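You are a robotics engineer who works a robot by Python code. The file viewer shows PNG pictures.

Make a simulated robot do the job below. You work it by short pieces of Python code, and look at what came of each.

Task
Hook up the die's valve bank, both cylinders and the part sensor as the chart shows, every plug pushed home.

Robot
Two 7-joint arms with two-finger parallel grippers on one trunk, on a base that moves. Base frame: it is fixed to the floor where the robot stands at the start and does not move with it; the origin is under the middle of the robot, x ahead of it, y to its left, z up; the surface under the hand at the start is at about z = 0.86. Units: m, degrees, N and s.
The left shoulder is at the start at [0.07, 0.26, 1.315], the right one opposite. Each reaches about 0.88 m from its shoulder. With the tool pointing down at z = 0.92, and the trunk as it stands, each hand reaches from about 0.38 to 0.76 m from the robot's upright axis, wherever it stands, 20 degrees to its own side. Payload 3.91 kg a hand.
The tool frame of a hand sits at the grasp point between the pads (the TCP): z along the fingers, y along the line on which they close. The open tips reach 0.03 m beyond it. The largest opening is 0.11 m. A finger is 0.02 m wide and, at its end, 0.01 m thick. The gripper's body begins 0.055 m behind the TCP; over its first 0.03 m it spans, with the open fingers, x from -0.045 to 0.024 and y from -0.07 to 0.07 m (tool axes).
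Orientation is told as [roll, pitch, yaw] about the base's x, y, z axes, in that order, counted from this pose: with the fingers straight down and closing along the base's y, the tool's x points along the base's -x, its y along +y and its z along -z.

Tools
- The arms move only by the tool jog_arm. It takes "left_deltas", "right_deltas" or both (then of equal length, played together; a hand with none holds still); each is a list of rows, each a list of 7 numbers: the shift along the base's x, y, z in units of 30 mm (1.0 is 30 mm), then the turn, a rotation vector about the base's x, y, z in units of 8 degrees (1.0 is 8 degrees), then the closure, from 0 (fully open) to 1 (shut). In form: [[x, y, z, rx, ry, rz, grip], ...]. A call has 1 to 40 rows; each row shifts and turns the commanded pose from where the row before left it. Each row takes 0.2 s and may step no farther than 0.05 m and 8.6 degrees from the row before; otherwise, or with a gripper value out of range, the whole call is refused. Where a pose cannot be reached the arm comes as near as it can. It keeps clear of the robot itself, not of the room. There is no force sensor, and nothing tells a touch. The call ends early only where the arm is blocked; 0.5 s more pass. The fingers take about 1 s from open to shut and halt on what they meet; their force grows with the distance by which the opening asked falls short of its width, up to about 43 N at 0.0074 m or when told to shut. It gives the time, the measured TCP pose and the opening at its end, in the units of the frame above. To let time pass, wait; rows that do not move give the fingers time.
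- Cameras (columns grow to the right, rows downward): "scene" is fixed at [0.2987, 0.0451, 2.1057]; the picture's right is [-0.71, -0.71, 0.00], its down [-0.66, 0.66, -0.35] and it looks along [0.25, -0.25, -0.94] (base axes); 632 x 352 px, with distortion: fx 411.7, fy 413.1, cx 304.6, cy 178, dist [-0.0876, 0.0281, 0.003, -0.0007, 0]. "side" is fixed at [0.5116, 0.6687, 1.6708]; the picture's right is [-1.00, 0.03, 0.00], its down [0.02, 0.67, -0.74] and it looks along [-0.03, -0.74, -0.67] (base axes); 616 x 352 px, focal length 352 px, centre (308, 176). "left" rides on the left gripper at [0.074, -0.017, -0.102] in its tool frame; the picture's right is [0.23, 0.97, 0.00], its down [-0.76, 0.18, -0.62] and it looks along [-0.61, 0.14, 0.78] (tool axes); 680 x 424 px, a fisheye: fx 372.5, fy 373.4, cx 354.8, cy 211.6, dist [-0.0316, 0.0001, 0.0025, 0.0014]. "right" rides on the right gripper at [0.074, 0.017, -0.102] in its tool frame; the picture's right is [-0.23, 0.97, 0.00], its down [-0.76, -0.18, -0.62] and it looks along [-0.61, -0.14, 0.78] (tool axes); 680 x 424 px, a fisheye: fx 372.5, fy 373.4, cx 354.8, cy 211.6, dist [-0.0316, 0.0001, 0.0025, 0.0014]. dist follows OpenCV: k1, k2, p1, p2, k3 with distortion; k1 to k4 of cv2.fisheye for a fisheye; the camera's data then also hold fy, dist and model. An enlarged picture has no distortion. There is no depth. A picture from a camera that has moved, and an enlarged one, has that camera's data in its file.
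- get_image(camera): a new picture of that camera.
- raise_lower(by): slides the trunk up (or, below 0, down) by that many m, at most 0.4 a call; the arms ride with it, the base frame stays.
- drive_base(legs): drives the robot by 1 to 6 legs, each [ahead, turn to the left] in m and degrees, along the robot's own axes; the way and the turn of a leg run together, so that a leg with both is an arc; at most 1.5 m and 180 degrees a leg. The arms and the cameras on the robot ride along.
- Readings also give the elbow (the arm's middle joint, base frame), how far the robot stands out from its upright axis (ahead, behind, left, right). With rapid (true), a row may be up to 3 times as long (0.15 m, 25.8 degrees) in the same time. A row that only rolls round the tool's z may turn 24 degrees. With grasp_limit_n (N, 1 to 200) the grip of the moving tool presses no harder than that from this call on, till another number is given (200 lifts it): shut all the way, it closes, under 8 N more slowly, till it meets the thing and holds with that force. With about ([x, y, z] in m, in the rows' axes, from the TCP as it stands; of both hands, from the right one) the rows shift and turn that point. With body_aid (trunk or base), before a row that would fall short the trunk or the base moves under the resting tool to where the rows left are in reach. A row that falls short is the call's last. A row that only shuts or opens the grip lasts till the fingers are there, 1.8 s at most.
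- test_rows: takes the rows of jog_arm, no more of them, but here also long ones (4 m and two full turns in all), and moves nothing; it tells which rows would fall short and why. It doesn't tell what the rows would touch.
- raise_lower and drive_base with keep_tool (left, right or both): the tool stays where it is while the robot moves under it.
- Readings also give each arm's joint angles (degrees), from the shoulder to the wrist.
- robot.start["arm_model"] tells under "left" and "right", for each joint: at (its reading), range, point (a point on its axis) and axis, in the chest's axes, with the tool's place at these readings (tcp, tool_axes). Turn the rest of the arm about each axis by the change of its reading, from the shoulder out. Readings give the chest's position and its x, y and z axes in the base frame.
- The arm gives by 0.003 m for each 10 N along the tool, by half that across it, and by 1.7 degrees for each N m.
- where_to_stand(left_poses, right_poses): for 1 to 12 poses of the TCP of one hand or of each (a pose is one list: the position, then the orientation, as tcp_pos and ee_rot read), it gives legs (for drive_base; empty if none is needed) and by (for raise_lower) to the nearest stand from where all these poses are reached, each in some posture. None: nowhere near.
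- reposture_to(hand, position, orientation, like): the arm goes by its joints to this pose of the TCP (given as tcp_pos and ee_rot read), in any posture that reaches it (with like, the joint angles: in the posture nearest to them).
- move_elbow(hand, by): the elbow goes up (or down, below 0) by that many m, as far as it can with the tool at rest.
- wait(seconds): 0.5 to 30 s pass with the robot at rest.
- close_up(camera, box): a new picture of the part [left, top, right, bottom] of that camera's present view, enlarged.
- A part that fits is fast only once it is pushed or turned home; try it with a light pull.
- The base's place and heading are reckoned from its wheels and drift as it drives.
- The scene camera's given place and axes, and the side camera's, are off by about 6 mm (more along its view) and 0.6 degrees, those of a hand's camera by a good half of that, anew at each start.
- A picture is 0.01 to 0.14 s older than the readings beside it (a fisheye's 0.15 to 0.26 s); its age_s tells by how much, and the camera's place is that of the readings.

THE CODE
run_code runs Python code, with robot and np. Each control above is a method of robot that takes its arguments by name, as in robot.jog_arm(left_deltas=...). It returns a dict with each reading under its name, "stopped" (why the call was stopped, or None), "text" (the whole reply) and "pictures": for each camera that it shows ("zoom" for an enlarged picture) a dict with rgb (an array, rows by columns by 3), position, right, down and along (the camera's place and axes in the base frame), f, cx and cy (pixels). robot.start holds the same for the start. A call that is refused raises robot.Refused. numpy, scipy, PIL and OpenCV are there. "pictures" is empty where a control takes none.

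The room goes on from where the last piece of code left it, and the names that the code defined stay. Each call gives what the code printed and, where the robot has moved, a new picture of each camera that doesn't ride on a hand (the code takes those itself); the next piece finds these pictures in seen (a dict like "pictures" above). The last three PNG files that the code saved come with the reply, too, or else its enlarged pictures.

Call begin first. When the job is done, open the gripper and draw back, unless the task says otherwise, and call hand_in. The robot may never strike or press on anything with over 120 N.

Request:
begin()

```text
The code runs in /workdir/runs/start0.
time: 0.0
left_tcp_pos: [0.3142, -0.047, 1.1528]
left_ee_rot: [0.0, 0.1, -0.1]
left_gripper_width: 0.1099
left_joint angles: [125.4, -9.9, -101.3, 121.0, -56.6, 20.9, -136.3]
left_elbow: [0.3719, 0.1666, 1.5245]
right_tcp_pos: [0.4113, -0.5109, 1.253]
right_ee_rot: [0.1, -0.1, -0.1]
right_gripper_width: 0.1099
right_joint angles: [-15.5, 130.6, 14.3, 107.5, -71.1, 35.1, 124.4]
right_elbow: [0.1668, -0.542, 1.5493]
trunk travel left (down, up): [-0.825, 0.115]
robot x, y, heading: [0.0001, 0.0011, 0.1]
stands out: [0.465, 0.284, 0.326, 0.625]
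chest position: [-0.0003, 0.0001, 1.3146]
chest axes: [[1.0, 0.0, -0.0001], [0.0, 1.0, 0.0003], [0.0001, -0.0003, 1.0]]
at 0 s; pictures: scene, side
```

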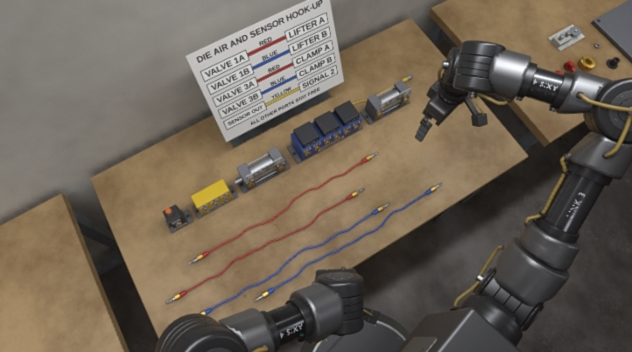

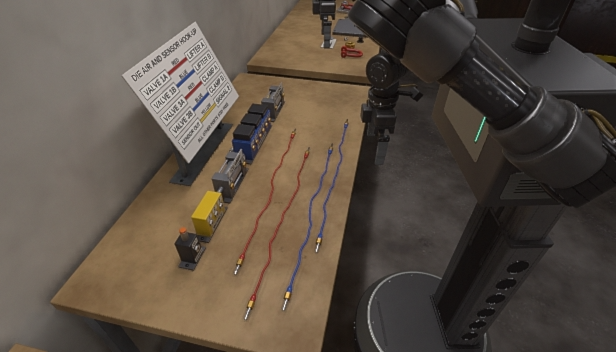

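```python
from PIL import Image
import cv2
def save(p,name):
    Image.fromarray(p['rgb']).save(name)
print(robot.start.keys())
print(robot.start['arm_model'])
r=robot.close_up(camera='scene',box=[180,0,350,150]); print(r['text']); save(r['pictures']['zoom'],'a.png')
r=robot.close_up(camera='scene',box=[280,60,430,180]); save(r['pictures']['zoom'],'b.png')
r=robot.close_up(camera='scene',box=[150,130,300,250]); save(r['pictures']['zoom'],'c.png')
print({k:v for k,v in r['pictures']['zoom'].items() if k!='rgb'}, r['pictures']['zoom']['rgb'].shape)
```

```text
dict_keys(['stopped', 'text', 'time', 'left_tcp_pos', 'left_ee_rot', 'left_gripper_width', 'left_joint angles', 'left_elbow', 'right_tcp_pos', 'right_ee_rot', 'right_gripper_width', 'right_joint angles', 'right_elbow', 'trunk travel left (down, up)', 'robot x, y, heading', 'stands out', 'chest position', 'chest axes', 'pictures', 'arm_model'])
{'left': {'at': [125.42, -9.93, -101.3, 120.96, -56.57, 20.92, -136.31], 'range': [[-66.0, 170.0], [-23.0, 147.0], [-147.0, 147.0], [2.0, 144.0], [-84.0, 84.0], [-115.0, 115.0], [-172.0, 172.0]], 'point': [[0.0698, 0.1881, 0.0], [0.0698, 0.2605, 0.0], [0.1609, 0.2409, 0.0648], [0.3728, 0.1653, 0.2081], [0.2931, -0.0263, 0.0998], [0.3132, -0.0455, 0.0274], [0.3132, -0.0455, -0.0276]], 'axis': [[0.0, -1.0, 0.0003], [-0.5797, 0.0002, 0.8148], [-0.8026, 0.1723, -0.571], [0.596, 0.1927, -0.7795], [-0.6759, 0.6446, -0.3573], [0.6902, 0.7236, -0.0002], [-0.0001, 0.0003, 1.0]], 'slides': [False, False, False, False, False, False, False], 'tcp': [0.3132, -0.0455, -0.1626], 'tool_axes': [[-1.0, -0.0007, -0.0001], [-0.0007, 1.0, -0.0003], [0.0001, -0.0003, -1.0]]}, 'right': {'at': [-15.53, 130.61, 14.25, 107.52, -71.09, 35.08, 124.44], 'range': [[-66.0, 170.0], [-23.0, 147.0], [-147.0, 147.0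], [2.0, 144.0], [-84.0, 84.0], [-115.0, 115.0], [-172.0, 172.0]], 'point': [[0.0698, -0.1874, 0.0001], [0.0698, -0.2598, 0.0001], [0.0896, -0.346, 0.0714], [0.1663, -0.5421, 0.2351], [0.3862, -0.4745, 0.1915], [0.4114, -0.5112, 0.128], [0.4114, -0.5112, 0.073]], 'axis': [[0.0, -1.0, 0.0003], [-0.9635, 0.0001, 0.2677], [0.1742, -0.759, 0.6273], [-0.0402, 0.631, 0.7747], [0.4622, -0.6756, 0.5743], [0.825, 0.5651, 0.0008], [0.0004, 0.0008, -1.0]], 'slides': [False, False, False, False, False, False, False], 'tcp': [0.4114, -0.5111, -0.062], 'tool_axes': [[-1.0, 0.0005, -0.0004], [0.0005, 1.0, 0.0008], [0.0004, 0.0008, -1.0]]}}
2.27 times; it has an f, cx and cy of its own
{'position': array([0.2987, 0.0451, 2.1057]), 'right': array([-0.707 , -0.7072,  0.    ]), 'down': array([-0.6626,  0.6624, -0.3497]), 'along': array([ 0.2473, -0.2472, -0.9369]), 'f': 1193.4, 'cx': 549.5, 'cy': 140.9, 'age_s': 0.022} (351, 632, 3)
at 0 s; pictures: a.png, b.png, c.png
```

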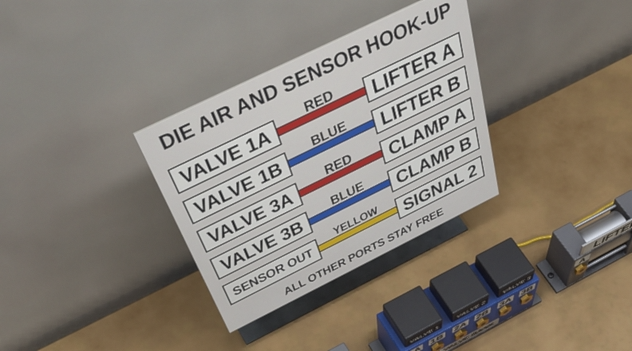

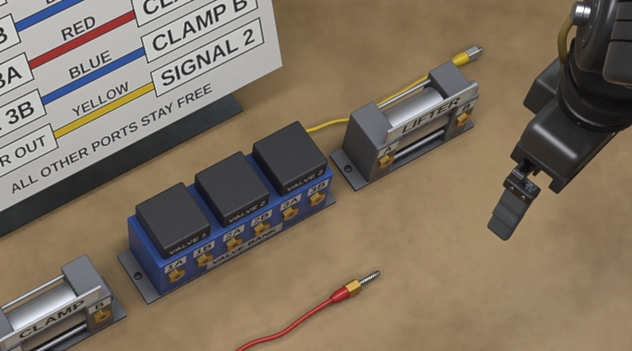

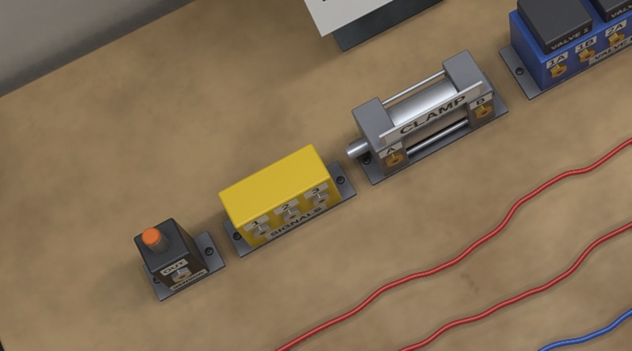

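```python
r=robot.close_up(camera='side',box=[160,70,320,200]); save(r['pictures']['zoom'],'a.png')
r=robot.get_image(camera='left'); save(r['pictures']['left'],'b.png'); print({k:v for k,v in r['pictures']['left'].items() if k!='rgb'})
r=robot.get_image(camera='right'); save(r['pictures']['right'],'c.png'); print({k:v for k,v in r['pictures']['right'].items() if k!='rgb'})
for c in ['scene','side']: print({k:v for k,v in robot.start['pictures'][c].items() if k!='rgb'})
import time
```

```text
{'position': array([ 0.2411, -0.064 ,  1.2544]), 'right': array([-2.276e-01,  9.738e-01,  9.000e-04]), 'down': array([0.7624, 0.1777, 0.6223]), 'along': array([ 0.6059,  0.1423, -0.7827]), 'f': 372.5, 'cx': 354.8, 'cy': 211.6, 'fy': 373.4, 'dist': array([-0.0316,  0.0001,  0.0025,  0.0014]), 'model': 'fisheye', 'age_s': 0.197}
{'position': array([ 0.3378, -0.4945,  1.3535]), 'right': array([2.286e-01, 9.735e-01, 7.000e-04]), 'down': array([ 0.7622, -0.1794,  0.622 ]), 'along': array([ 0.6056, -0.1416, -0.7831]), 'f': 372.5, 'cx': 354.8, 'cy': 211.6, 'fy': 373.4, 'dist': array([-0.0316,  0.0001,  0.0025,  0.0014]), 'model': 'fisheye', 'age_s': 0.187}
{'position': array([0.2987, 0.0451, 2.1057]), 'right': array([-0.707 , -0.7072,  0.    ]), 'down': array([-0.6626,  0.6624, -0.3497]), 'along': array([ 0.2473, -0.2472, -0.9369]), 'f': 411.7, 'cx': 304.6, 'cy': 178.0, 'fy': 413.1, 'dist': array([-0.0876,  0.0281,  0.003 , -0.0007,  0.    ]), 'model': 'radial', 'age_s': 0.022}
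{'position': array([0.5116, 0.6687, 1.6708]), 'right': array([-0.9994,  0.0347,  0.    ]), 'down': array([ 0.0232,  0.6669, -0.7448]), 'along': array([-0.0258, -0.7444, -0.6673]), 'f': 351.9, 'cx': 308.0, 'cy': 176.0, 'age_s': 0.047}
at 0 s; pictures: a.png, b.png, c.png
```

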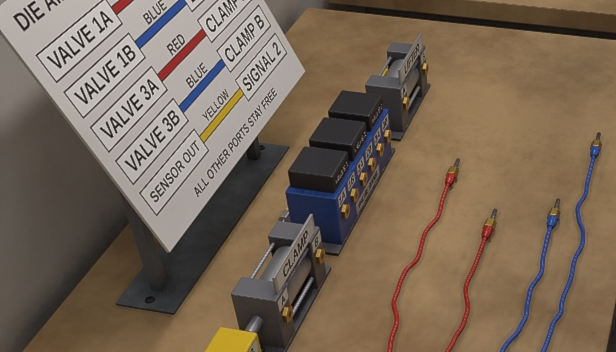

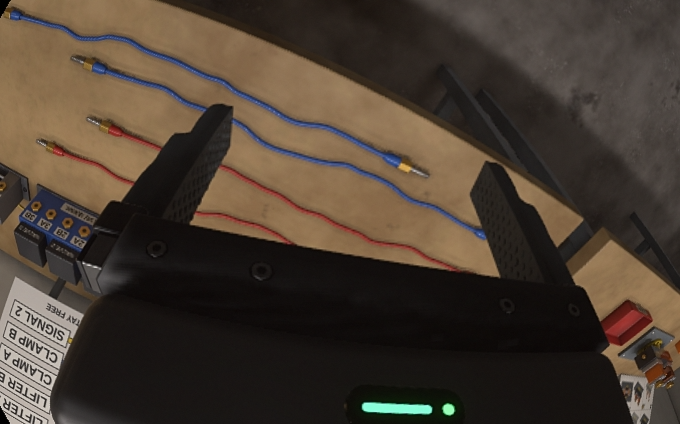

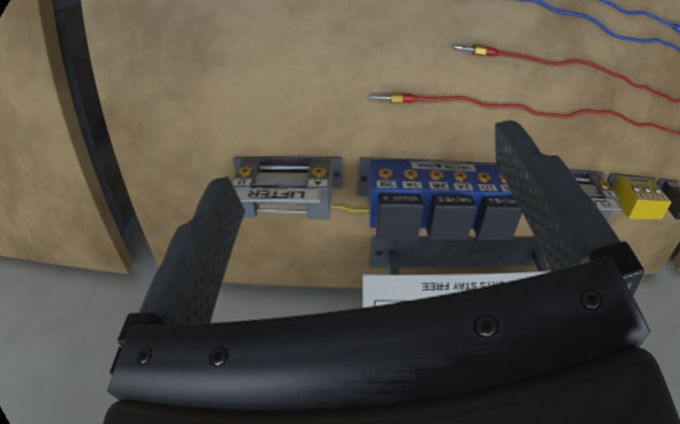

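```python
from scipy.spatial.transform import Rotation as Rot
from scipy.optimize import least_squares
np.set_printoptions(precision=4,suppress=True,linewidth=150)
def camR(p): return np.array([p['right'],p['down'],p['along']]).T
def KK(p): return np.array([[p['f'],0,p['cx']],[0,p.get('fy',p['f']),p['cy']],[0,0,1.]])
def ray(p,uv):
    uv=np.array(uv,float).reshape(1,1,2)
    if p.get('model')=='fisheye':
        n=cv2.fisheye.undistortPoints(uv,KK(p),np.array(p['dist'],float)).ravel()
    elif p.get('model')=='radial':
        n=cv2.undistortPoints(uv,KK(p),np.array(p['dist'],float)).ravel()
    else:
        n=np.array([(uv[0,0,0]-p['cx'])/p['f'],(uv[0,0,1]-p['cy'])/p.get('fy',p['f'])])
    d=camR(p)@np.array([n[0],n[1],1.]); return np.array(p['position']),d/np.linalg.norm(d)
def proj(p,X):
    X=np.atleast_2d(np.array(X,float)); c=(X-p['position'])@camR(p)
    if p.get('model')=='fisheye':
        r=np.hypot(c[:,0],c[:,1]); th=np.arctan2(r,c[:,2]); k=p['dist']
        td=th*(1+k[0]*th**2+k[1]*th**4+k[2]*th**6+k[3]*th**8); s=td/np.maximum(r,1e-12)
        n=c[:,:2]*s[:,None]
    elif p.get('model')=='radial':
        x=c[:,0]/c[:,2];y=c[:,1]/c[:,2];k=p['dist'];r2=x*x+y*y
        q=1+k[0]*r2+k[1]*r2**2+k[4]*r2**3
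        n=np.c_[x*q+2*k[2]*x*y+k[3]*(r2+2*x*x), y*q+k[2]*(r2+2*y*y)+2*k[3]*x*y]
    else: n=c[:,:2]/c[:,2:]
    return np.c_[n[:,0]*p['f']+p['cx'],n[:,1]*p.get('fy',p['f'])+p['cy']]
def onz(p,uv,z):
    o,d=ray(p,uv); return o+d*(z-o[2])/d[2]
def tri(obs):
    A=np.zeros((3,3));b=np.zeros(3)
    rs=[ray(p,uv) for p,uv in obs]
    for o,d in rs:
        M=np.eye(3)-np.outer(d,d);A+=M;b+=M@o
    X=np.linalg.solve(A,b)
    return X,[round(float(np.linalg.norm(np.cross(X-o,d)))*1000,1) for o,d in rs]
def topmap(p,z,xr,yr,res=0.001,grid=0.05):
    xs=np.arange(xr[1],xr[0],-res); ys=np.arange(yr[1],yr[0],-res)
    Y,X=np.meshgrid(ys,xs); P=np.c_[X.ravel(),Y.ravel(),np.full(X.size,z)]
    uv=proj(p,P).astype(np.float32)
    im=cv2.remap(p['rgb'],uv[:,0].reshape(X.shape),uv[:,1].reshape(X.shape),cv2.INTER_CUBIC)
    im=np.ascontiguousarray(im)
    if grid:
        for x in np.arange(np.ceil(xr[0]/grid)*grid,xr[1],grid):
            v=int(round((xr[1]-x)/res)); cv2.line(im,(0,v),(12,v),(255,255,255),1); cv2.putText(im,'%.2f'%x,(14,v+4),0,0.4,(255,255,255),1)
        for y in np.arange(np.ceil(yr[0]/grid)*grid,yr[1],grid):
            u=int(round((yr[1]-y)/res)); cv2.line(im,(u,0),(u,12),(255,255,255),1); cv2.putText(im,'%.2f'%y,(u-15,24),0,0.4,(255,255,255),1)
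            for x in np.arange(np.ceil(xr[0]/grid)*grid,xr[1],grid):
                v=int(round((xr[1]-x)/res)); cv2.circle(im,(u,v),1,(255,255,255),-1)
    return im
S0=robot.start['pictures']['scene']; D0=robot.start['pictures']['side']
for a,b in [((378,154),(294,128)),((364,189),(308,146)),((389,205),(332,143)),((441,183),(347,118)),((191,262),(235,275)),((166,303),(246,319)),((255,300),(317,252)),((92,178),(52,302))]:
    print(tri([(S0,a),(D0,b)]))
Image.fromarray(topmap(S0,0.86,(0.2,0.95),(-0.7,0.55))).save('a.png')
Image.fromarray(topmap(D0,0.86,(0.2,0.95),(-0.7,0.55))).save('b.png')
```

```text
(array([ 0.5204, -0.5128,  0.8698]), [6.7, 6.7])
(array([ 0.4699, -0.3887,  0.8723]), [5.2, 5.2])
(array([ 0.3785, -0.4054,  0.8718]), [4.8, 4.8])
(array([ 0.3039, -0.58  ,  0.8708]), [1.6, 1.6])
(array([0.6819, 0.1498, 0.8626]), [3.0, 3.0])
(array([0.6387, 0.2771, 0.8767]), [3.6, 3.6])
(array([0.4638, 0.0865, 0.8652]), [2.8, 2.8])
(array([1.122 , 0.2112, 0.8655]), [1.1, 1.1])
at 0 s; pictures: a.png, b.png
```

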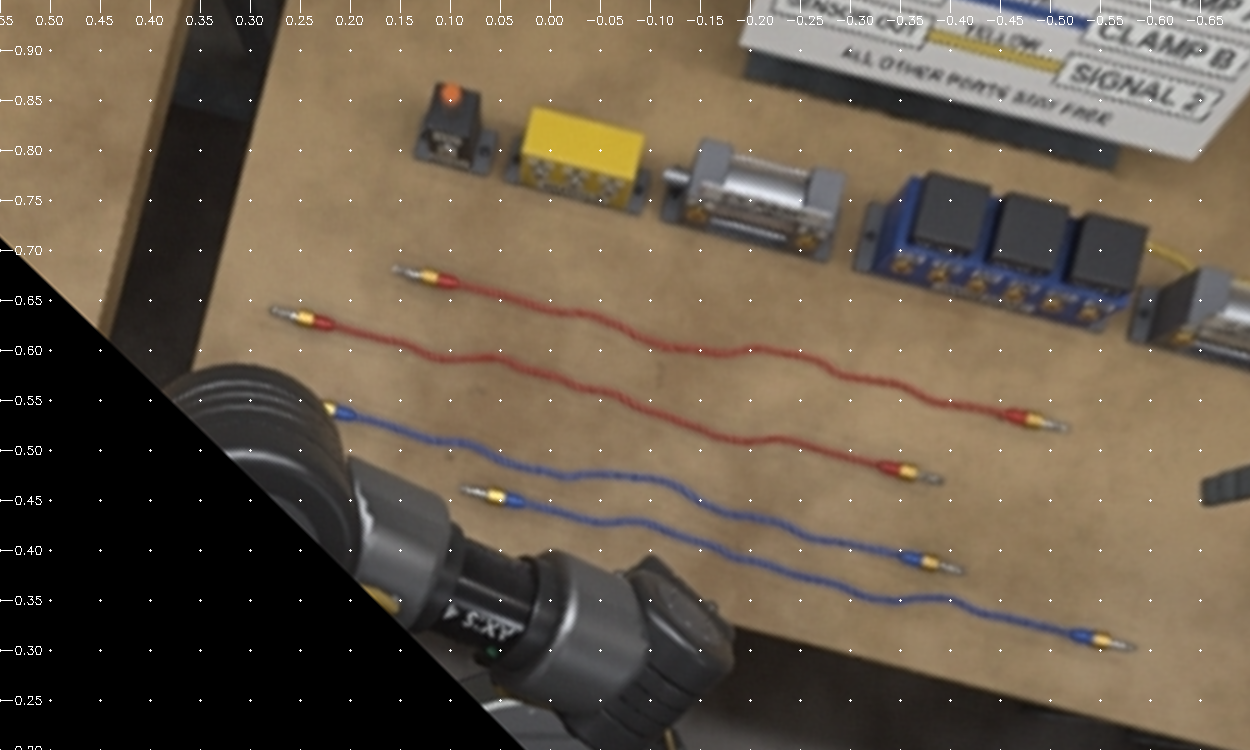

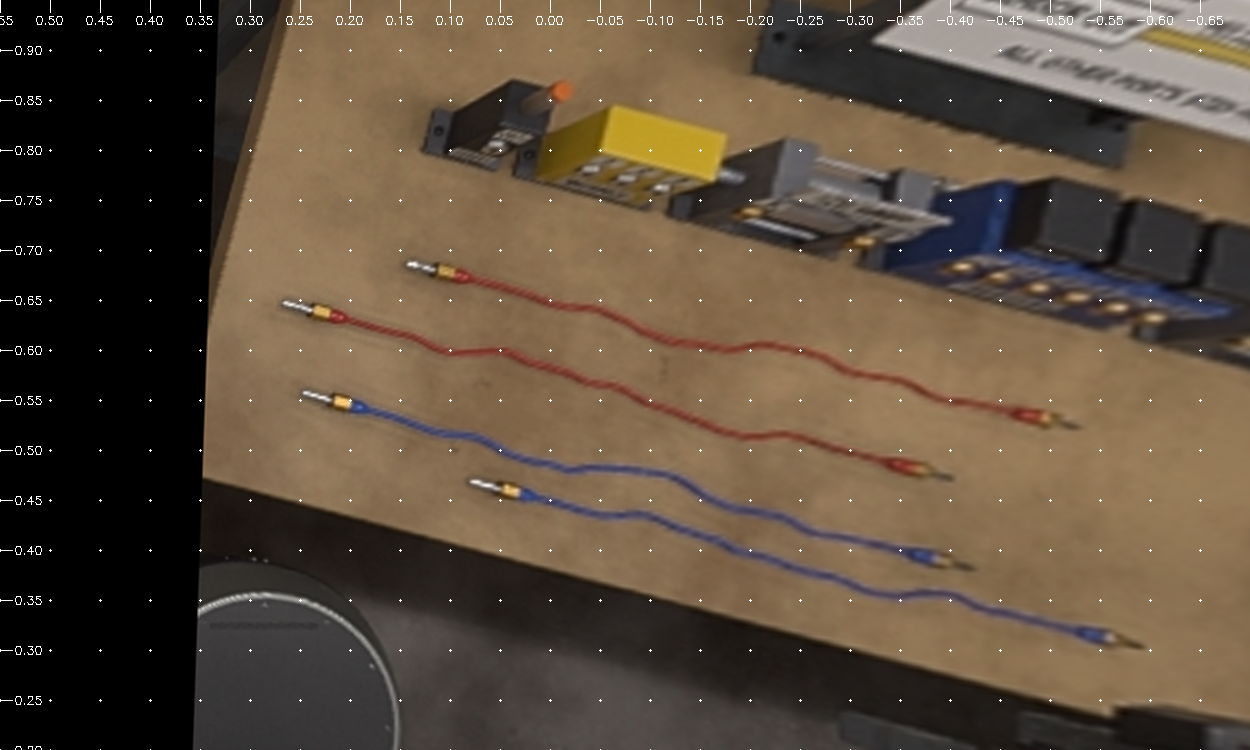

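```python
AM=robot.start['arm_model']
R0=np.diag([-1.,1,-1])
def eul2R(e): return Rot.from_euler('xyz',e,degrees=True).as_matrix()@R0
def R2eul(R): return Rot.from_matrix(R@R0.T).as_euler('xyz',degrees=True)
def rodr(a,t):
    a=np.array(a)/np.linalg.norm(a);K=np.array([[0,-a[2],a[1]],[a[2],0,-a[0]],[-a[1],a[0],0]])
    return np.eye(3)+np.sin(t)*K+(1-np.cos(t))*K@K
def fk(h,q,full=False):
    m=AM[h];R=np.eye(3);t=np.zeros(3);pts=[];axs=[]
    for i in range(7):
        p=np.array(m['point'][i]);pts.append(R@p+t);axs.append(R@np.array(m['axis'][i]))
        Ri=rodr(m['axis'][i],np.radians(q[i]-m['at'][i]))
        t=t+R@(p-Ri@p);R=R@Ri
    P=R@np.array(m['tcp'])+t;RR=R@np.array(m['tool_axes']).T
    return (P,RR,np.array(pts),np.array(axs)) if full else (P,RR)
def ik(h,P,R,q0,it=60,center=0.0):
    rg=np.array(AM[h]['range']);q=np.array(q0,float);mid=rg.mean(1);hw=(rg[:,1]-rg[:,0])/2
    for k in range(it):
        p,r,pts,ax=fk(h,q,True)
        e=np.r_[P-p,0.3*Rot.from_matrix(R@r.T).as_rotvec()]
        J=np.r_[np.cross(ax,p-pts).T,0.3*ax.T]
        Ji=J.T@np.linalg.inv(J@J.T+1e-4*np.eye(6))
        dq=Ji@e
        if center and k<it-8:
            g=-((q-mid)/hw)**5*center
            dq+=(np.eye(7)-Ji@J)@g
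        s=np.abs(dq).max()
        if s>0.3:dq*=0.3/s
        q=np.clip(q+np.degrees(dq),rg[:,0]+1,rg[:,1]-1)
        if not center and np.linalg.norm(e)<1e-4:break
    p,r=fk(h,q)
    return q,np.linalg.norm(P-p)+0.3*np.linalg.norm(Rot.from_matrix(R@r.T).as_rotvec())
def margin(h,q):
    rg=np.array(AM[h]['range']);return np.minimum(q-rg[:,0],rg[:,1]-q)
rng=np.random.default_rng(0)
def iks(h,P,R,n=12):
    rg=np.array(AM[h]['range']);out=[]
    for i in range(n):
        q,e=ik(h,P,R,rng.uniform(rg[:,0],rg[:,1]),center=0.3)
        if e<1e-3 and not any(np.abs(q-o).max()<25 for o in out): out.append(q)
    return sorted(out,key=lambda q:-margin(h,q).min())
def ori(yaw,tilt): # tilt>0: fingers lean toward the heading
    return Rot.from_euler('z',yaw,degrees=True).as_matrix()@Rot.from_euler('y',-tilt,degrees=True).as_matrix()@R0
for h,P in [('right',(0.62,-0.1,-0.3)),('right',(0.62,-0.4,-0.3)),('left',(0.62,0.4,-0.3)),('left',(0.62,0.1,-0.3))]:
    print(h,P)
    for q in iks(h,np.array(P),ori(0,15)): print('  ',q.round(),margin(h,q).min().round(),fk(h,q,True)[2][3].round(2))
r=robot.close_up(camera='right',box=[440,30,520,80]); save(r['pictures']['zoom'],'a.png');print(r['text'])
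r=robot.close_up(camera='right',box=[360,140,480,215]); save(r['pictures']['zoom'],'b.png')
r=robot.close_up(camera='left',box=[370,135,450,190]); save(r['pictures']['zoom'],'c.png')
```

```text
right (0.62, -0.1, -0.3)
right (0.62, -0.4, -0.3)
   [ 90.  47. -99.  82. -69.  -8. 125.] 15.0 [ 0.35 -0.51 -0.01]
   [  92.  -14.  103.   81.   72.  -10. -157.] 9.0 [ 0.44 -0.2   0.01]
   [  37.   11.    5.   89.   21. -114.  -29.] 1.0 [ 0.32 -0.34 -0.28]
left (0.62, 0.4, -0.3)
   [ 90.  47. -99.  82. -69.  -8. 125.] 15.0 [ 0.35  0.52 -0.01]
   [  92.  -14.  103.   81.   72.  -10. -157.] 9.0 [0.44 0.2  0.01]
left (0.62, 0.1, -0.3)
   [  90.   11. -100.   79.  -75.  -11.  157.] 9.0 [ 0.45  0.3  -0.  ]
   [  42.   -2.  -33.   87.   31. -114.    1.] 1.0 [ 0.34  0.23 -0.26]
6.38 times; it has an f, cx and cy of its own
at 0 s; pictures: a.png, b.png, c.png
```

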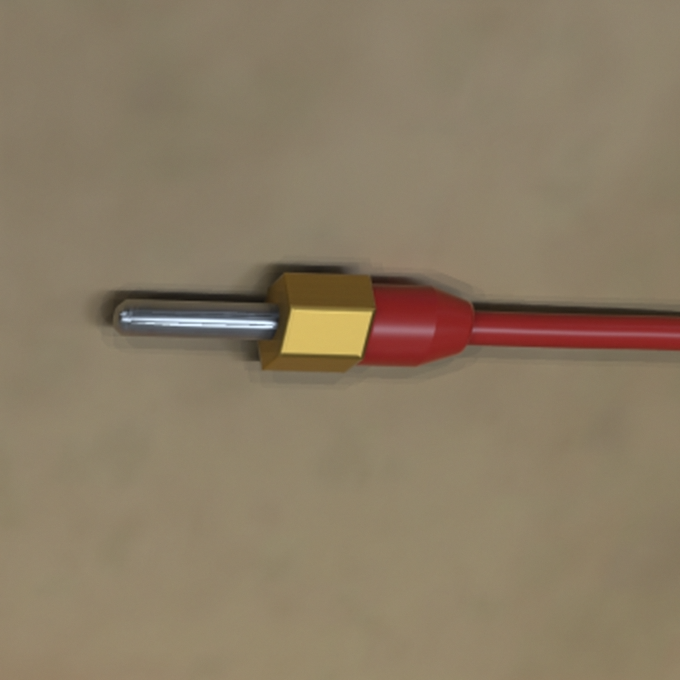

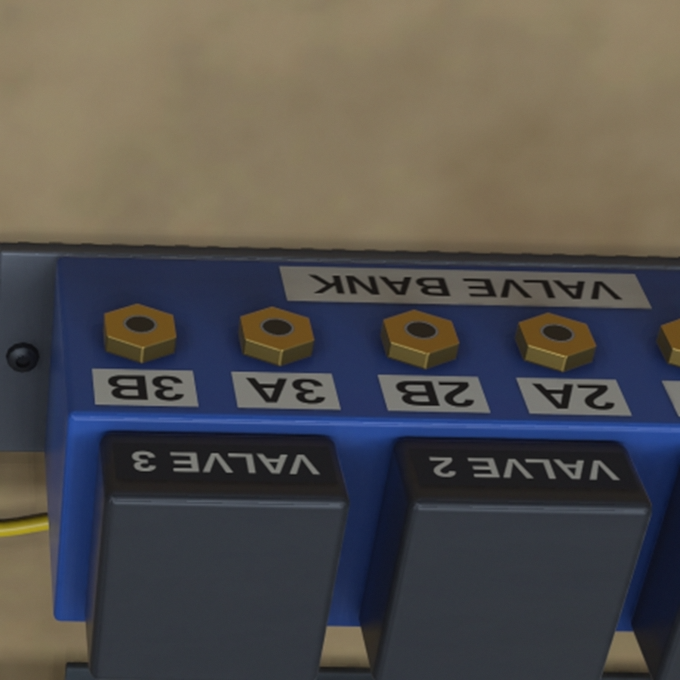

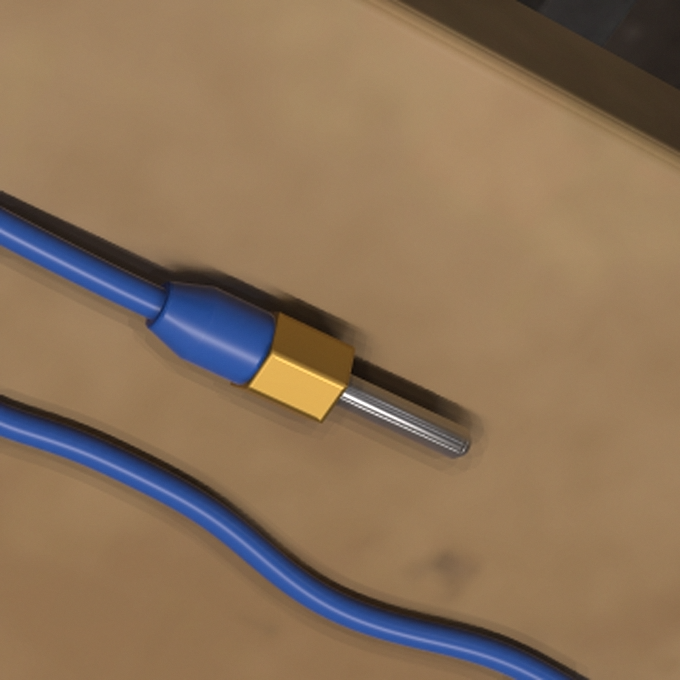

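```python
TH=-14.0
def nt2xy(n,t): 
    c,s=np.cos(np.radians(TH)),np.sin(np.radians(TH)); return np.array([c*n-s*t,s*n+c*t])
def xy2nt(p):
    c,s=np.cos(np.radians(TH)),np.sin(np.radians(TH)); return np.array([c*p[0]+s*p[1],-s*p[0]+c*p[1]])
def best(h,n,t,z,yaw,tilt,stand):
    sn,st,sh,cz=stand
    Rb=Rot.from_euler('z',sh,degrees=True).as_matrix()
    P=Rb.T@np.array([n-sn,t-st,z-cz]);R=Rb.T@ori(yaw,tilt)
    bestq=None
    for q0 in ([60,60,-70,70,-55,0,90],[20,100,-20,70,-55,0,90],[80,20,-95,70,-55,0,90]):
        q0=np.array(q0,float); q0[6]=np.clip(100+(1 if h=='left' else -1)*(yaw-sh),-160,160)
        q,e=ik(h,P,R,q0,it=35,center=0.4)
        if e<1e-3 and (bestq is None or margin(h,q).min()>margin(h,bestq).min()): bestq=q
    return bestq
tasks={'r1R':(.625,-.34,-90),'r1L':(.625,.28,90),'r2R':(.553,-.23,-90),'r2L':(.553,.39,90),'b1R':(.475,-.26,-90),'b1L':(.475,.34,90),'b2R':(.43,-.455,-90),'b2L':(.43,.16,90),
'sens':(.73,.288,0),'sig':(.73,.163,0),'cA':(.73,.034,0),'cB':(.73,-.074,0),'1A':(.73,-.17,0),'3B':(.73,-.36,0),'lA':(.73,-.434,0),'lB':(.73,-.547,0),'yR':(.83,-.6,-90)}
t0=time.time()
for stand in [(0,0,14,1.3146),(0.12,-0.1,0,1.3146)]:
    print(stand)
    for k,(n,t,y) in tasks.items():
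        s=k+'\t'
        for h in ['left','right']:
            q=best(h,n,t,0.89 if y else 0.92,y,15,stand)
            s+=h+' '+('None' if q is None else str(q.round())+' m%d'%margin(h,q).min())+'\t'
        print(s)
print(time.time()-t0)
```

```text
(0, 0, 14, 1.3146)
r1R	left None	right [  25.   15.   17.   83.  -26. -111.  107.] m3	
r1L	left [ 54.  -7. -24.  37. -26. -91. 122.] m15	right None	
r2R	left None	right None	
r2L	left [  38.    3.   -9.   66.  -32. -104.  113.] m11	right None	
b1R	left None	right None	
b1L	left None	right None	
b2R	left None	right None	
b2L	left None	right [  73.    2. -100.   88.  -63.  -19.   95.] m20	
sens	left None	right None	
sig	left None	right None	
cA	left None	right [ 66.   1. -42.  28. -61. -57.  98.] m22	
cB	left None	right [ 71.  18. -75.  48. -72. -28. 125.] m12	
1A	left None	right [ 72.  31. -81.  59. -69. -22. 126.] m14	
3B	left None	right [ 71.  49. -82.  57. -63. -12. 108.] m20	
lA	left None	right [ 71.  52. -83.  48. -61.  -5.  98.] m22	
lB	left None	right [  76.   46. -119.   20.  -47.   31.   97.] m17	
yR	left None	right None	
(0.12, -0.1, 0, 1.3146)
r1R	left None	right None	
r1L	left None	right None	
r2R	left [ 72.  -9. -99.  76. -64. -15.  82.] m13	right None	
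r2L	left None	right None	
b1R	left [  69.  -15. -101.   85.  -67.  -21.   94.] m8	right None	
b1L	left None	right None	
b2R	left None	right None	
b2L	left None	right None	
sens	left [ 73.  45. -87.  78. -65. -17. 118.] m19	right None	
sig	left [ 75.  33. -90.  82. -69. -22. 135.] m15	right None	
cA	left [ 75.  16. -91.  75. -73. -25. 146.] m10	right None	
cB	left [ 72.   0. -84.  60. -77. -31. 144.] m7	right [ 68.  -8. -73.  48. -77. -40. 135.] m6	
1A	left [ 62. -16. -50.  37. -70. -62. 115.] m7	right [ 74.   7. -88.  68. -75. -27. 146.] m8	
3B	left None	right [ 75.  32. -90.  82. -69. -22. 135.] m15	
lA	left None	right [ 74.  40. -89.  81. -66. -20. 126.] m17	
lB	left None	right [ 72.  49. -86.  72. -63. -13. 109.] m21	
yR	left None	right None	
5.202739477157593
at 0 s; pictures: none, as the robot has not moved
```

```python
def bestq(h,P,R,yaw,seeds=None):
    b=None
    for q0 in seeds or ([70,50,-80,70,-60,-15,90],[10,110,0,70,-55,20,90],[40,10,0,70,-25,-100,90]):
        q0=np.array(q0,float); q0[6]=np.clip(110+(1 if h=='left' else -1)*(yaw),-160,160)
        q,e=ik(h,P,R,q0,it=30,center=0.4)
        if e<1e-3 and (b is None or margin(h,q).min()>margin(h,b).min()): b=q
    return b
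t0=time.time()
ys=np.arange(0.2,-0.81,-0.1)
for tilt in (0,15):
  for yaw in (-90,-60,0,30,90):
    print('tilt',tilt,'yaw',yaw,'  ',ys.round(1))
    for x in (0.7,0.6,0.5,0.4,0.3):
        s='%.1f: '%x
        for y in ys:
            q=bestq('right',np.array([x,y,-0.42]),ori(yaw,tilt),yaw)
            s+='   .    ' if q is None else '%3d/%-4d'%(margin('right',q).min(),q[6])
        print(s)
print(time.time()-t0)
```

```text
tilt 0 yaw -90    [ 0.2  0.1  0.  -0.1 -0.2 -0.3 -0.4 -0.5 -0.6 -0.7 -0.8]
0.7:    .       .       .     10/105  21/119  27/114  21/86     .       .       .       .    
0.6:    .       .      5/108   8/102   6/97    5/92    7/89   13/93   26/89     .       .    
0.5:    .       .      1/108    .       .       .       .      1/70    7/72   27/86     .    
0.4:    .       .       .       .       .       .       .       .       .      8/159  23/62  
0.3:    .       .       .       .       .       .       .       .       .      1/39   15/59  
tilt 0 yaw -60    [ 0.2  0.1  0.  -0.1 -0.2 -0.3 -0.4 -0.5 -0.6 -0.7 -0.8]
0.7:    .       .       .     11/80   22/95   24/88   20/59     .       .       .       .    
0.6:    .       .      7/145   8/87    5/77    5/70    7/68   14/76   23/62     .       .    
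0.5:    .       .      2/85     .       .       .       .      4/167  10/146  26/61     .    
0.4:    .       .       .       .       .       .       .       .     14/157  14/135  22/33  
0.3:    .       .       .       .       .       .       .       .     10/161  25/143  18/116 
tilt 0 yaw 0    [ 0.2  0.1  0.  -0.1 -0.2 -0.3 -0.4 -0.5 -0.6 -0.7 -0.8]
0.7:    .       .       .     11/19   21/38   22/30   20/0      .       .       .       .    
0.6:    .       .      6/126   8/138  11/135  12/126  13/113  15/21   22/3      .       .    
0.5:    .      2/152   6/164   8/163  11/156  13/144  14/128  15/111  16/91   25/2      .    
0.4:    .      1/42     .       .       .     13/158  14/138  16/118  17/98   18/78   22/-26 
0.3:    .       .       .       .       .       .     14/145  20/120  25/101  26/83   21/59  
tilt 0 yaw 30    [ 0.2  0.1  0.  -0.1 -0.2 -0.3 -0.4 -0.5 -0.6 -0.7 -0.8]
0.7:    .       .       .     11/-10  21/8    22/0    20/-29    .       .       .       .    
0.6:    .       .      7/105  12/112  14/108  15/98   15/84   15/-8   22/-26    .       .    
0.5:    .      3/128  11/137  13/135  15/127  15/115  16/99   16/81   16/61   25/-27    .    
0.4:    .      6/154  10/159  13/156  14/145  14/129  15/109  16/88   18/69   18/48   22/-55 
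0.3:    .       .       .       .      4/167   8/143  14/115  20/90   25/71   26/53   21/29  
tilt 0 yaw 90    [ 0.2  0.1  0.  -0.1 -0.2 -0.3 -0.4 -0.5 -0.6 -0.7 -0.8]
0.7:    .       .       .     11/-70  21/-51  22/-58  19/-87    .       .       .       .    
0.6:    .       .      8/49   14/54   15/49   16/39   15/24   15/-67  21/-85    .       .    
0.5:    .      2/72   15/79   16/77   17/68   16/55   16/39   16/21   16/2    24/-86    .    
0.4:    .      5/97   15/100  16/96   16/86   15/69   15/49   16/28   18/9    18/-11  18/-113
0.3:    .      1/117  13/122  15/119   9/107   8/83   14/55   20/30   25/11   26/-6   21/-30 
tilt 15 yaw -90    [ 0.2  0.1  0.  -0.1 -0.2 -0.3 -0.4 -0.5 -0.6 -0.7 -0.8]
0.7:    .       .       .       .     19/112  26/117  27/100    .       .       .       .    
0.6:    .       .      5/137   5/107   4/104   5/100   9/97   15/98   28/99     .       .    
0.5:    .       .       .       .       .       .       .      5/83   12/83   26/91     .    
0.4:    .       .       .       .       .       .       .       .      6/68   15/71   34/81  
0.3:    .       .       .       .       .       .       .       .      4/53   11/52   22/64  
tilt 15 yaw -60    [ 0.2  0.1  0.  -0.1 -0.2 -0.3 -0.4 -0.5 -0.6 -0.7 -0.8]
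0.7:    .       .       .     12/100  24/117  30/102  34/95   23/69     .       .       .    
0.6:    .       .      8/103   9/95    8/89   10/83   13/79   20/79   34/82   20/37     .    
0.5:    .      2/103   1/99     .       .      2/74    5/63   10/56   16/56   31/67   21/26  
0.4:    .       .       .       .       .       .      2/55    6/41   10/35   24/144  31/55  
0.3:    .       .       .       .       .       .      4/46    6/23    7/15   20/151  36/135 
tilt 15 yaw 0    [ 0.2  0.1  0.  -0.1 -0.2 -0.3 -0.4 -0.5 -0.6 -0.7 -0.8]
0.7:    .       .      7/54   21/99   28/61   29/51   30/40   24/12     .       .       .    
0.6:    .      3/84   11/68   15/48   16/31   17/127  20/113  23/98   26/18     .       .    
0.5:    .      6/65   11/48    9/32   10/161  16/144  20/125  25/108  28/92   28/73     .    
0.4:    .      7/63    4/53    4/39    6/16   12/159  22/132  31/112  37/97   37/82   30/60  
0.3:   1/79    1/75     .      2/54    4/25    3/-13   9/132  20/109  35/97   52/88   48/74  
tilt 15 yaw 30    [ 0.2  0.1  0.  -0.1 -0.2 -0.3 -0.4 -0.5 -0.6 -0.7 -0.8]
0.7:    .       .      9/23   21/80   27/27   27/16   29/1    19/-50    .       .       .    
0.6:    .      6/94   16/112  18/112  20/105  22/94   24/81   24/66   28/-21    .       .    
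0.5:    .     10/133  13/138  16/134  19/122  22/107  25/91   27/75   27/59   27/-33    .    
0.4:    .     10/27    8/12   14/157  18/140  20/116  26/95   33/79   35/64   31/47   21/-69 
0.3:   3/50    7/41    5/29    7/7     4/-24   4/123  12/93   24/77   40/66   50/55   34/31  
tilt 15 yaw 90    [ 0.2  0.1  0.  -0.1 -0.2 -0.3 -0.4 -0.5 -0.6 -0.7 -0.8]
0.7:    .       .       .     14/-63  20/-60  20/-76    .       .       .       .       .    
0.6:    .      2/-13  20/49   21/48   21/41   21/30   19/16   24/5      .       .       .    
0.5:    .     16/70   22/71   22/66   22/56   22/43   21/28   19/12   17/-8     .       .    
0.4:   2/82   18/90   21/89   22/81   22/68   22/51   22/34   21/17   19/0    18/-22    .    
0.3:    .     13/109  19/109  13/99    9/80   11/57   20/36   30/19   28/2    20/-18  14/-126
31.120336294174194
at 0 s; pictures: none, as the robot has not moved
```

```python
t0=time.time()
ys=np.arange(0.1,-0.81,-0.1)
for zz in (-0.53,):
 for fam,seed in (('out',[60,60,-70,60,-50,0,90]),('down',[30,15,0,60,-15,-85,90])):
  for tilt in (10,):
   for yaw in (-90,-60,0,30,90,120):
    print(fam,'z',zz,'tilt',tilt,'yaw',yaw,'  ',ys.round(1))
    for x in (0.65,0.55,0.45,0.35,0.25):
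        s='%.2f: '%x
        for y in ys:
            q=bestq('right',np.array([x,y,zz]),ori(yaw,tilt),yaw,[seed])
            s+='      .      ' if q is None else '%3d/%4d/%-4d'%(margin('right',q).min(),q[5],q[6])
        print(s)
print(time.time()-t0)
```

```text
6  27/ -13/117       .      
0.35:   8/-101/138   7/-107/143       .            .            .            .        9/ -40/162  23/ -26/148  33/ -13/132  17/  20/122 
0.25:       .            .            .            .            .            .        6/ -41/165  17/ -25/154  26/  -8/145  45/   6/124 
out z -0.53 tilt 10 yaw 0    [ 0.1  0.  -0.1 -0.2 -0.3 -0.4 -0.5 -0.6 -0.7 -0.8]
0.65:       .            .       19/ -51/73   26/ -30/94   26/ -21/91   17/   0/89        .            .            .            .      
0.55:   2/ -64/81   18/ -57/110  14/ -47/121  17/ -38/122  21/ -31/114  26/ -23/103  29/ -13/90   25/   7/75        .            .      
0.45:   9/ -76/112   4/ -56/145   8/ -46/151  14/ -43/142  20/ -39/127  27/ -31/112  33/ -20/99   36/  -6/85   29/  13/68        .      
0.35:   9/ -91/123       .            .       11/ -51/160  21/ -48/135  34/ -38/115  43/ -25/102  47/ -10/91   45/   6/78   15/  44/88  
0.25:  12/-100/117       .            .            .       19/ -60/133  23/ -46/108  33/ -29/98   47/ -11/92   63/   6/85   40/  27/71  
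out z -0.53 tilt 10 yaw 30    [ 0.1  0.  -0.1 -0.2 -0.3 -0.4 -0.5 -0.6 -0.7 -0.8]
0.65:       .            .       19/ -45/43   26/ -15/70   26/  -7/65   18/  23/75        .            .            .            .      
0.55:   4/ -54/62   21/ -38/93   20/ -32/98   23/ -27/94   26/ -22/85   28/ -14/73   29/  -3/59   19/  30/59        .            .      
0.45:  12/ -53/105  14/ -42/120  17/ -39/119  21/ -37/109  26/ -31/95   31/ -23/81   34/ -11/68   35/   1/54   21/  34/49        .      
0.35:   6/ -54/134   9/ -47/144  13/ -48/138  20/ -48/120  28/ -42/99   36/ -31/83   43/ -17/71   45/  -2/59   41/  14/45        .      
0.25:       .            .        6/ -57/165  17/ -61/131  19/ -53/94   25/ -38/77   35/ -21/68   50/  -3/62   60/  14/54   27/  39/39  
out z -0.53 tilt 10 yaw 90    [ 0.1  0.  -0.1 -0.2 -0.3 -0.4 -0.5 -0.6 -0.7 -0.8]
0.65:       .            .            .        8/  39/47    5/  44/43        .            .            .            .            .      
0.55:   1/ -58/-19  18/ -15/36   21/ -12/40   22/  -9/34   23/  -5/25   23/   2/12   26/  21/-1        .            .            .      
0.45:  12/ -27/54   20/ -23/61   22/ -23/57   24/ -21/48   25/ -16/36   26/  -9/22   27/   0/7    26/  15/-10       .            .      
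0.35:  15/ -33/76   19/ -33/78   21/ -34/71   23/ -33/57   27/ -27/41   30/ -17/25   33/  -6/11   32/   6/-2   30/  27/-21       .      
0.25:  13/ -41/93   16/ -43/96   19/ -47/85   22/ -46/63   23/ -38/40   29/ -25/23   41/ -10/11   46/   4/0    41/  20/-14   8/  64/15  
out z -0.53 tilt 10 yaw 120    [ 0.1  0.  -0.1 -0.2 -0.3 -0.4 -0.5 -0.6 -0.7 -0.8]
0.65:       .            .            .            .            .            .            .            .            .            .      
0.55:       .       11/   1/6    18/  -4/9    20/  -2/4    20/   1/-4   20/   8/-18  21/  38/-20       .            .            .      
0.45:   9/ -17/23   19/ -15/32   21/ -15/29   22/ -14/20   22/ -10/8    23/  -5/-5   23/   3/-21  22/  20/-40       .            .      
0.35:  13/ -24/46   19/ -25/49   20/ -27/43   22/ -26/31   23/ -22/15   26/ -14/0    27/  -5/-16  27/   6/-32  27/  31/-49       .      
0.25:  12/ -33/63   17/ -35/65   19/ -39/56   21/ -39/38   25/ -34/17   31/ -23/0    37/ -10/-15  38/   3/-28  33/  18/-45       .      
down z -0.53 tilt 10 yaw -90    [ 0.1  0.  -0.1 -0.2 -0.3 -0.4 -0.5 -0.6 -0.7 -0.8]
0.65:       .            .            .       19/ -78/105  27/ -79/103  25/ -73/94        .            .            .            .      
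0.55:       .        5/ -88/114  16/ -95/108  18/ -96/105  19/ -95/103  22/ -92/102  29/ -85/101  33/ -71/94        .            .      
0.45:       .       13/-101/113  10/-104/112  11/-103/108  13/-101/101  16/ -98/95   20/ -94/92   28/ -86/92   38/ -69/89        .      
0.35:   6/-103/122   6/-108/124   6/-108/123   8/-106/116  11/-103/103  14/-100/89   17/ -97/80   22/ -92/79   33/ -81/84   25/ -62/67  
0.25:   5/-109/134   3/-111/138   5/-109/139   9/-105/130  15/ -99/109  18/ -96/81   18/ -95/66   20/ -94/62   27/ -87/68   36/ -67/75  
down z -0.53 tilt 10 yaw -60    [ 0.1  0.  -0.1 -0.2 -0.3 -0.4 -0.5 -0.6 -0.7 -0.8]
0.65:       .            .       12/ -71/91   24/ -75/101  32/ -73/98   29/ -67/88        .            .            .            .      
0.55:       .       10/ -87/107  19/ -92/103  22/ -92/98   23/ -91/94   28/ -86/90   36/ -77/88   34/ -62/79        .            .      
0.45:   3/ -92/109  16/ -98/105  14/-100/100  15/ -99/93   17/ -97/84   20/ -94/75   24/ -90/70   30/ -79/75   34/ -59/71        .      
0.35:   9/-100/112  10/-104/112  10/-104/108  13/-101/97   17/ -97/80   19/ -95/62   21/ -93/52   25/ -89/50   24/ -72/66   23/ -56/43  
0.25:   8/-106/122   6/-108/125   9/-105/123  14/-100/112  19/ -93/84   13/ -91/46   12/ -93/31   22/ -92/27   26/ -84/42   28/ -56/54  
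down z -0.53 tilt 10 yaw 0    [ 0.1  0.  -0.1 -0.2 -0.3 -0.4 -0.5 -0.6 -0.7 -0.8]
0.65:       .            .       19/ -61/61   29/ -62/60   35/ -60/52   29/ -56/37   16/ -61/-21       .            .            .      
0.55:   3/ -67/74   16/ -76/80   22/ -82/69   26/ -84/55   29/ -84/43   23/ -78/40   22/ -65/38   27/ -54/17        .            .      
0.45:   9/ -84/84   17/ -90/71   21/ -92/55   21/ -92/37   18/ -92/19   20/ -92/5    24/ -90/4    12/ -61/34   25/ -54/4         .      
0.35:  13/ -93/82   19/ -95/71   20/ -94/57   22/ -92/33   12/ -92/1     8/ -94/-17  16/ -96/-26  20/ -94/-20  12/ -55/18   19/ -67/-58 
0.25:  16/ -98/90   16/ -98/85   19/ -95/75   19/ -88/47    6/ -86/-23       .       10/ -99/-51  15/ -99/-51  10/ -33/36   23/ -57/-19 
down z -0.53 tilt 10 yaw 30    [ 0.1  0.  -0.1 -0.2 -0.3 -0.4 -0.5 -0.6 -0.7 -0.8]
0.65:       .            .       20/ -59/28   29/ -60/27   33/ -60/16   24/ -60/-5        .            .            .            .      
0.55:   4/ -63/49   17/ -71/53   21/ -80/38   23/ -84/21   25/ -86/7    20/ -81/5    20/ -66/3    23/ -65/-32       .            .      
0.45:  10/ -79/60   16/ -88/41   17/ -91/19   15/ -93/-3   13/ -95/-22  17/ -96/-34  19/ -95/-36  10/ -68/-3   23/ -68/-48       .      
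0.35:  13/ -89/55   21/ -92/38   21/ -92/16   14/ -92/-15   6/ -95/-45   6/ -99/-56  13/-101/-62  15/ -99/-60  13/ -64/-21       .      
0.25:  18/ -94/63   20/ -94/53   24/ -90/34   17/ -87/-16       .            .       10/-104/-84  10/-104/-83  12/ -94/-48  22/ -72/-71 
down z -0.53 tilt 10 yaw 90    [ 0.1  0.  -0.1 -0.2 -0.3 -0.4 -0.5 -0.6 -0.7 -0.8]
0.65:       .            .       14/ -69/-67  22/ -70/-59  22/ -72/-74       .            .            .            .            .      
0.55:   1/ -65/-27  13/ -71/-12  16/ -85/-29  17/ -93/-49  19/ -95/-61  21/ -90/-60  26/ -74/-68       .            .            .      
0.45:   6/ -79/-2    7/ -93/-34   9/ -98/-61   9/-101/-80  10/-104/-91   9/-105/-97  11/-103/-96  17/ -81/-75       .            .      
0.35:   7/ -91/-18  11/ -96/-46  12/ -99/-72  11/-102/-95   7/-106/-109  5/-109/-114  5/-109/-117  8/-106/-113 22/ -76/-92       .      
0.25:  13/ -93/-13  19/ -95/-35  18/ -95/-66  14/ -98/-103  1/-104/-125  2/-110/-129  1/-113/-133  3/-111/-130 14/-100/-111      .      
down z -0.53 tilt 10 yaw 120    [ 0.1  0.  -0.1 -0.2 -0.3 -0.4 -0.5 -0.6 -0.7 -0.8]
0.65:       .            .            .       13/ -73/-111  8/ -72/-129      .            .            .            .            .      
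0.55:       .       11/ -73/-45  15/ -88/-57  17/ -96/-77  16/ -98/-86  18/ -89/-83  22/ -76/-101      .            .            .      
0.45:   3/ -82/-35   5/ -97/-69   8/-102/-93   8/-106/-107  6/-108/-115  5/-109/-120  9/-105/-118 18/ -79/-101      .            .      
0.35:   4/ -95/-58  10/-100/-83  10/-104/-102  7/-107/-120  4/-110/-131  2/-112/-136  2/-112/-137  6/-108/-131 20/ -74/-119      .      
0.25:  10/ -97/-55  14/-100/-75  13/-101/-99  10/-104/-126  5/-108/-145  1/-113/-150      .        1/-113/-149 11/ -97/-125      .      
11.573813438415527
at 0 s; pictures: none, as the robot has not moved
```

```python
r=robot.raise_lower(by=0.105); print(r['text'])
g=nt2xy(0.08,-0.12); hd=np.degrees(np.arctan2(g[1],g[0])); print(g,hd)
r=robot.drive_base(legs=[[0,float(hd)],[float(np.hypot(*g)),0],[0,float(TH-hd)]]); print(r['text'])
ST=r
```

```text
time: 1.9
left_tcp_pos: [0.3142, -0.0462, 1.2567]
left_ee_rot: [0.1, 0.2, -0.1]
left_gripper_width: 0.1099
left_joint angles: [125.3, -10.0, -101.5, 120.9, -56.5, 20.8, -136.3]
left_elbow: [0.3729, 0.1636, 1.6277]
right_tcp_pos: [0.4119, -0.5125, 1.3559]
right_ee_rot: [0.2, -0.1, -0.1]
right_gripper_width: 0.1099
right_joint angles: [-15.5, 130.4, 14.2, 107.6, -71.1, 34.9, 124.5]
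right_elbow: [0.1646, -0.544, 1.6559]
trunk travel left (down, up): [-0.93, 0.01]
robot x, y, heading: [0.0001, 0.0011, 0.1]
stands out: [0.465, 0.284, 0.325, 0.626]
chest position: [0.0017, -0.0019, 1.4208]
chest axes: [[1.0, 0.0, -0.0007], [0.0, 1.0, 0.0009], [0.0007, -0.0009, 1.0]]
[ 0.0486 -0.1358] -70.30993247402021
time: 9.0
left_tcp_pos: [0.3396, -0.26, 1.2569]
left_ee_rot: [0.0, 0.1, -14.5]
left_gripper_width: 0.1099
left_joint angles: [125.4, -9.9, -101.4, 121.0, -56.5, 20.8, -136.3]
left_elbow: [0.4507, -0.0697, 1.627]
right_tcp_pos: [0.3171, -0.7361, 1.3571]
right_ee_rot: [0.1, 0.0, -14.5]
right_gripper_width: 0.1099
right_joint angles: [-15.5, 130.5, 14.2, 107.6, -71.1, 35.0, 124.4]
right_elbow: [0.0727, -0.7005, 1.6534]
trunk travel left (down, up): [-0.931, 0.009]
robot x, y, heading: [0.0489, -0.1342, -14.8]
stands out: [0.464, 0.284, 0.325, 0.626]
chest position: [0.0476, -0.1374, 1.4202]
chest axes: [[0.9681, -0.2505, 0.0003], [0.2505, 0.9681, 0.0007], [-0.0004, -0.0006, 1.0]]
at 9 s; pictures: scene, side
```

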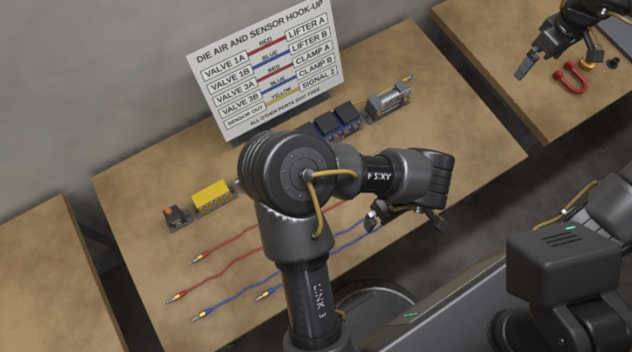

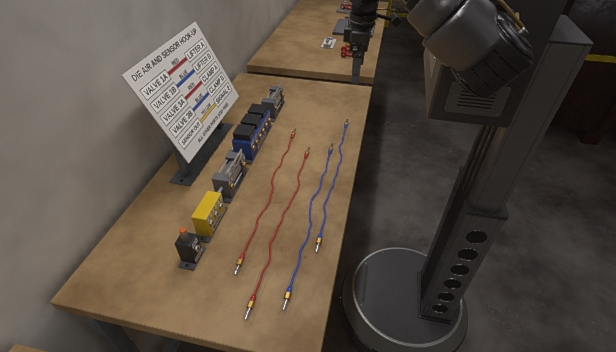

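```python
RT=Rot.from_euler('z',TH,degrees=True).as_matrix()   # table frame -> base frame
def T2B(p): return RT@np.array(p,float)
def B2T(p): return RT.T@np.array(p,float)
def upd(r):
    global ST
    if 'left_tcp_pos' in r: ST=r
    if r.get('stopped'): print('STOPPED:',r['stopped'])
    return r
def pose(h,s=None):
    s=s or ST
    return B2T(s[h+'_tcp_pos']),RT.T@eul2R(s[h+'_ee_rot'])
def chest(s=None):
    s=s or ST
    return B2T(s['chest position']),RT.T@np.array(s['chest axes']).T
def toChest(P,R):
    c,Rc=chest(); return Rc.T@(np.array(P)-c),Rc.T@R
def joints(h): return np.array(ST[h+'_joint angles'])
def show(h):
    P,R=pose(h); print(h,P,R2eul(R).round(2),'w',ST[h+'_gripper_width'],'q',joints(h),'elb',B2T(ST[h+'_elbow']).round(3))
def repost(h,P,R,seed):
    q,e=ik(h,*toChest(P,R),seed,center=0.3); print('ik',q.round(),e)
    r=upd(robot.reposture_to(hand=h,position=T2B(P).tolist(),orientation=R2eul(RT@R).tolist(),like=q.tolist())); show(h); return r
print(chest())
for h in ('left','right'):
    show(h); P,R=fk(h,joints(h)); c,Rc=chest(); print(c+Rc@P)
DOWN=[30,15,0,60,-15,-85,40]
r=repost('right',(0.56,-0.42,1.08),ori(0,20),DOWN); print(r['text'])
```

```text
(array([ 0.0794, -0.1218,  1.4202]), array([[ 0.9999,  0.0089, -0.0002],
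       [-0.0089,  0.9999, -0.0007],
       [ 0.0003,  0.0007,  1.    ]]))
left [ 0.3924 -0.1701  1.2569] [ 0.   0.1 -0.5] w 0.1099 q [ 125.4   -9.9 -101.4  121.   -56.5   20.8 -136.3] elb [0.454 0.041 1.627]
[ 0.3926 -0.1698  1.2572]
right [ 0.4858 -0.6375  1.3571] [ 0.1 -0.  -0.5] w 0.1099 q [-15.5 130.5  14.2 107.6 -71.1  35.  124.4] elb [ 0.24  -0.662  1.653]
[ 0.4858 -0.6367  1.3573]
ik [  13.    9.   -5.  123.   18. -114.  -11.] 0.02028505677267632
right [ 0.5599 -0.422   1.0799] [  0.2 -20.1  -0.3] w 0.1099 q [  86.1   47.8 -104.7  122.   -69.3  -30.5  160.1] elb [ 0.42  -0.644  1.394]
time: 13.1
left_tcp_pos: [0.3401, -0.2598, 1.2566]
left_ee_rot: [0.0, 0.1, -14.5]
left_gripper_width: 0.1099
left_joint angles: [125.4, -10.0, -101.4, 121.0, -56.5, 20.8, -136.3]
left_elbow: [0.4507, -0.0697, 1.627]
right_tcp_pos: [0.4412, -0.5449, 1.0799]
right_ee_rot: [0.2, -20.1, -14.3]
right_gripper_width: 0.1099
right_joint angles: [86.1, 47.8, -104.7, 122.0, -69.3, -30.5, 160.1]
right_elbow: [0.2518, -0.7261, 1.3945]
trunk travel left (down, up): [-0.931, 0.009]
robot x, y, heading: [0.049, -0.1342, -14.8]
stands out: [0.505, 0.284, 0.326, 0.593]
chest position: [0.0472, -0.1351, 1.4214]
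chest axes: [[0.968, -0.2511, -0.0002], [0.2511, 0.968, 0.0003], [0.0001, -0.0004, 1.0]]
at 13 s; pictures: scene, side
```

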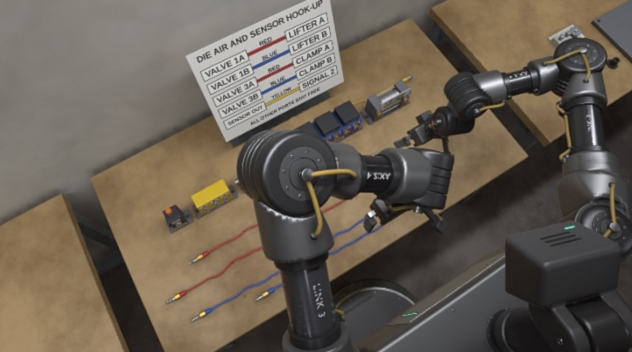

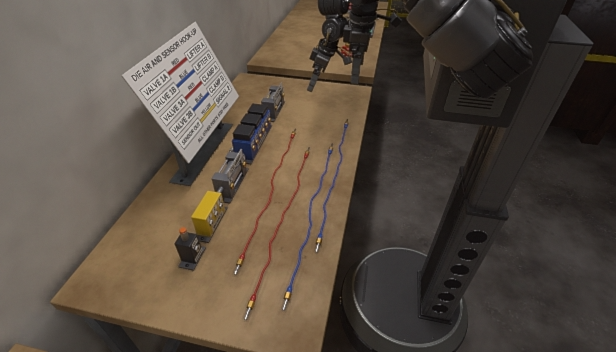

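```python
GR={'left':0.0,'right':0.0}
def mkrows(P0,Ra,P1,Rb,g,step=0.03,astep=7.0,nmin=1):
    d=T2B(np.array(P1)-P0); rv=np.degrees(RT@Rot.from_matrix(Rb@Ra.T).as_rotvec())
    n=int(max(nmin,np.ceil(np.linalg.norm(d)/step),np.ceil(np.linalg.norm(rv)/astep)))
    return [list(map(float,np.r_[d/n/0.03,rv/n/8,g]))]*n
def jog(h,rows,**kw):
    for i in range(0,len(rows),40):
        r=upd(robot.jog_arm(**{h+'_deltas':rows[i:i+40]},**kw))
        if r.get('stopped'): break
    return r
def goto(h,P=None,R=None,step=0.03,astep=7.0,test=True,quiet=False,**kw):
    P0,Ra=pose(h); P=P0 if P is None else np.array(P,float); R=Ra if R is None else R
    rows=mkrows(P0,Ra,P,R,GR[h],step,astep)
    if test:
        t=robot.test_rows(**{h+'_deltas':rows[:40]})
        if 'short' in t['text'] and 'no row' not in t['text'].lower(): print('TEST:',t['text']); return None
    r=jog(h,rows,**kw)
    if not quiet: show(h)
    return r
def toT(p):
    p=dict(p)
    for k in ('position','right','down','along'): p[k]=B2T(p[k])
    return p
def img(c):
    r=upd(robot.get_image(camera=c)); p=toT(r['pictures'][c]); p['cam']=c
    if c in GR: p['hp']=pose(c)
    return p
def zoom(c,box):
    r=upd(robot.close_up(camera=c,box=[int(round(b)) for b in box])); p=toT(r['pictures']['zoom']); p['cam']=c
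    if c in GR: p['hp']=pose(c)
    return p
r=repost('left',(0.58,0.22,1.08),ori(0,10),[70,50,-80,70,-60,-15,110])
print(robot.test_rows(left_deltas=[[0,0,-1,0,0,0,0]]))
a=img('left');save(a,'a.png');b=img('right');save(b,'b.png')
print(robot.get_image(camera='left').keys())
```

```text
ik [  88.   51. -104.  110.  -70.  -15.  148.] 4.3740835913550887e-16
left [0.5797 0.2191 1.0803] [ -0.1 -10.   -0. ] w 0.1099 q [  86.1   51.4 -100.3  110.6  -72.9  -15.4  148.2] elb [0.41  0.414 1.394]
{'stopped': None, 'text': 'every row is in reach', 'every row is in reach': '', 'pictures': {}}
dict_keys(['stopped', 'text', 'taken', 'pictures'])
at 19 s; pictures: scene, side, a.png, b.png
```

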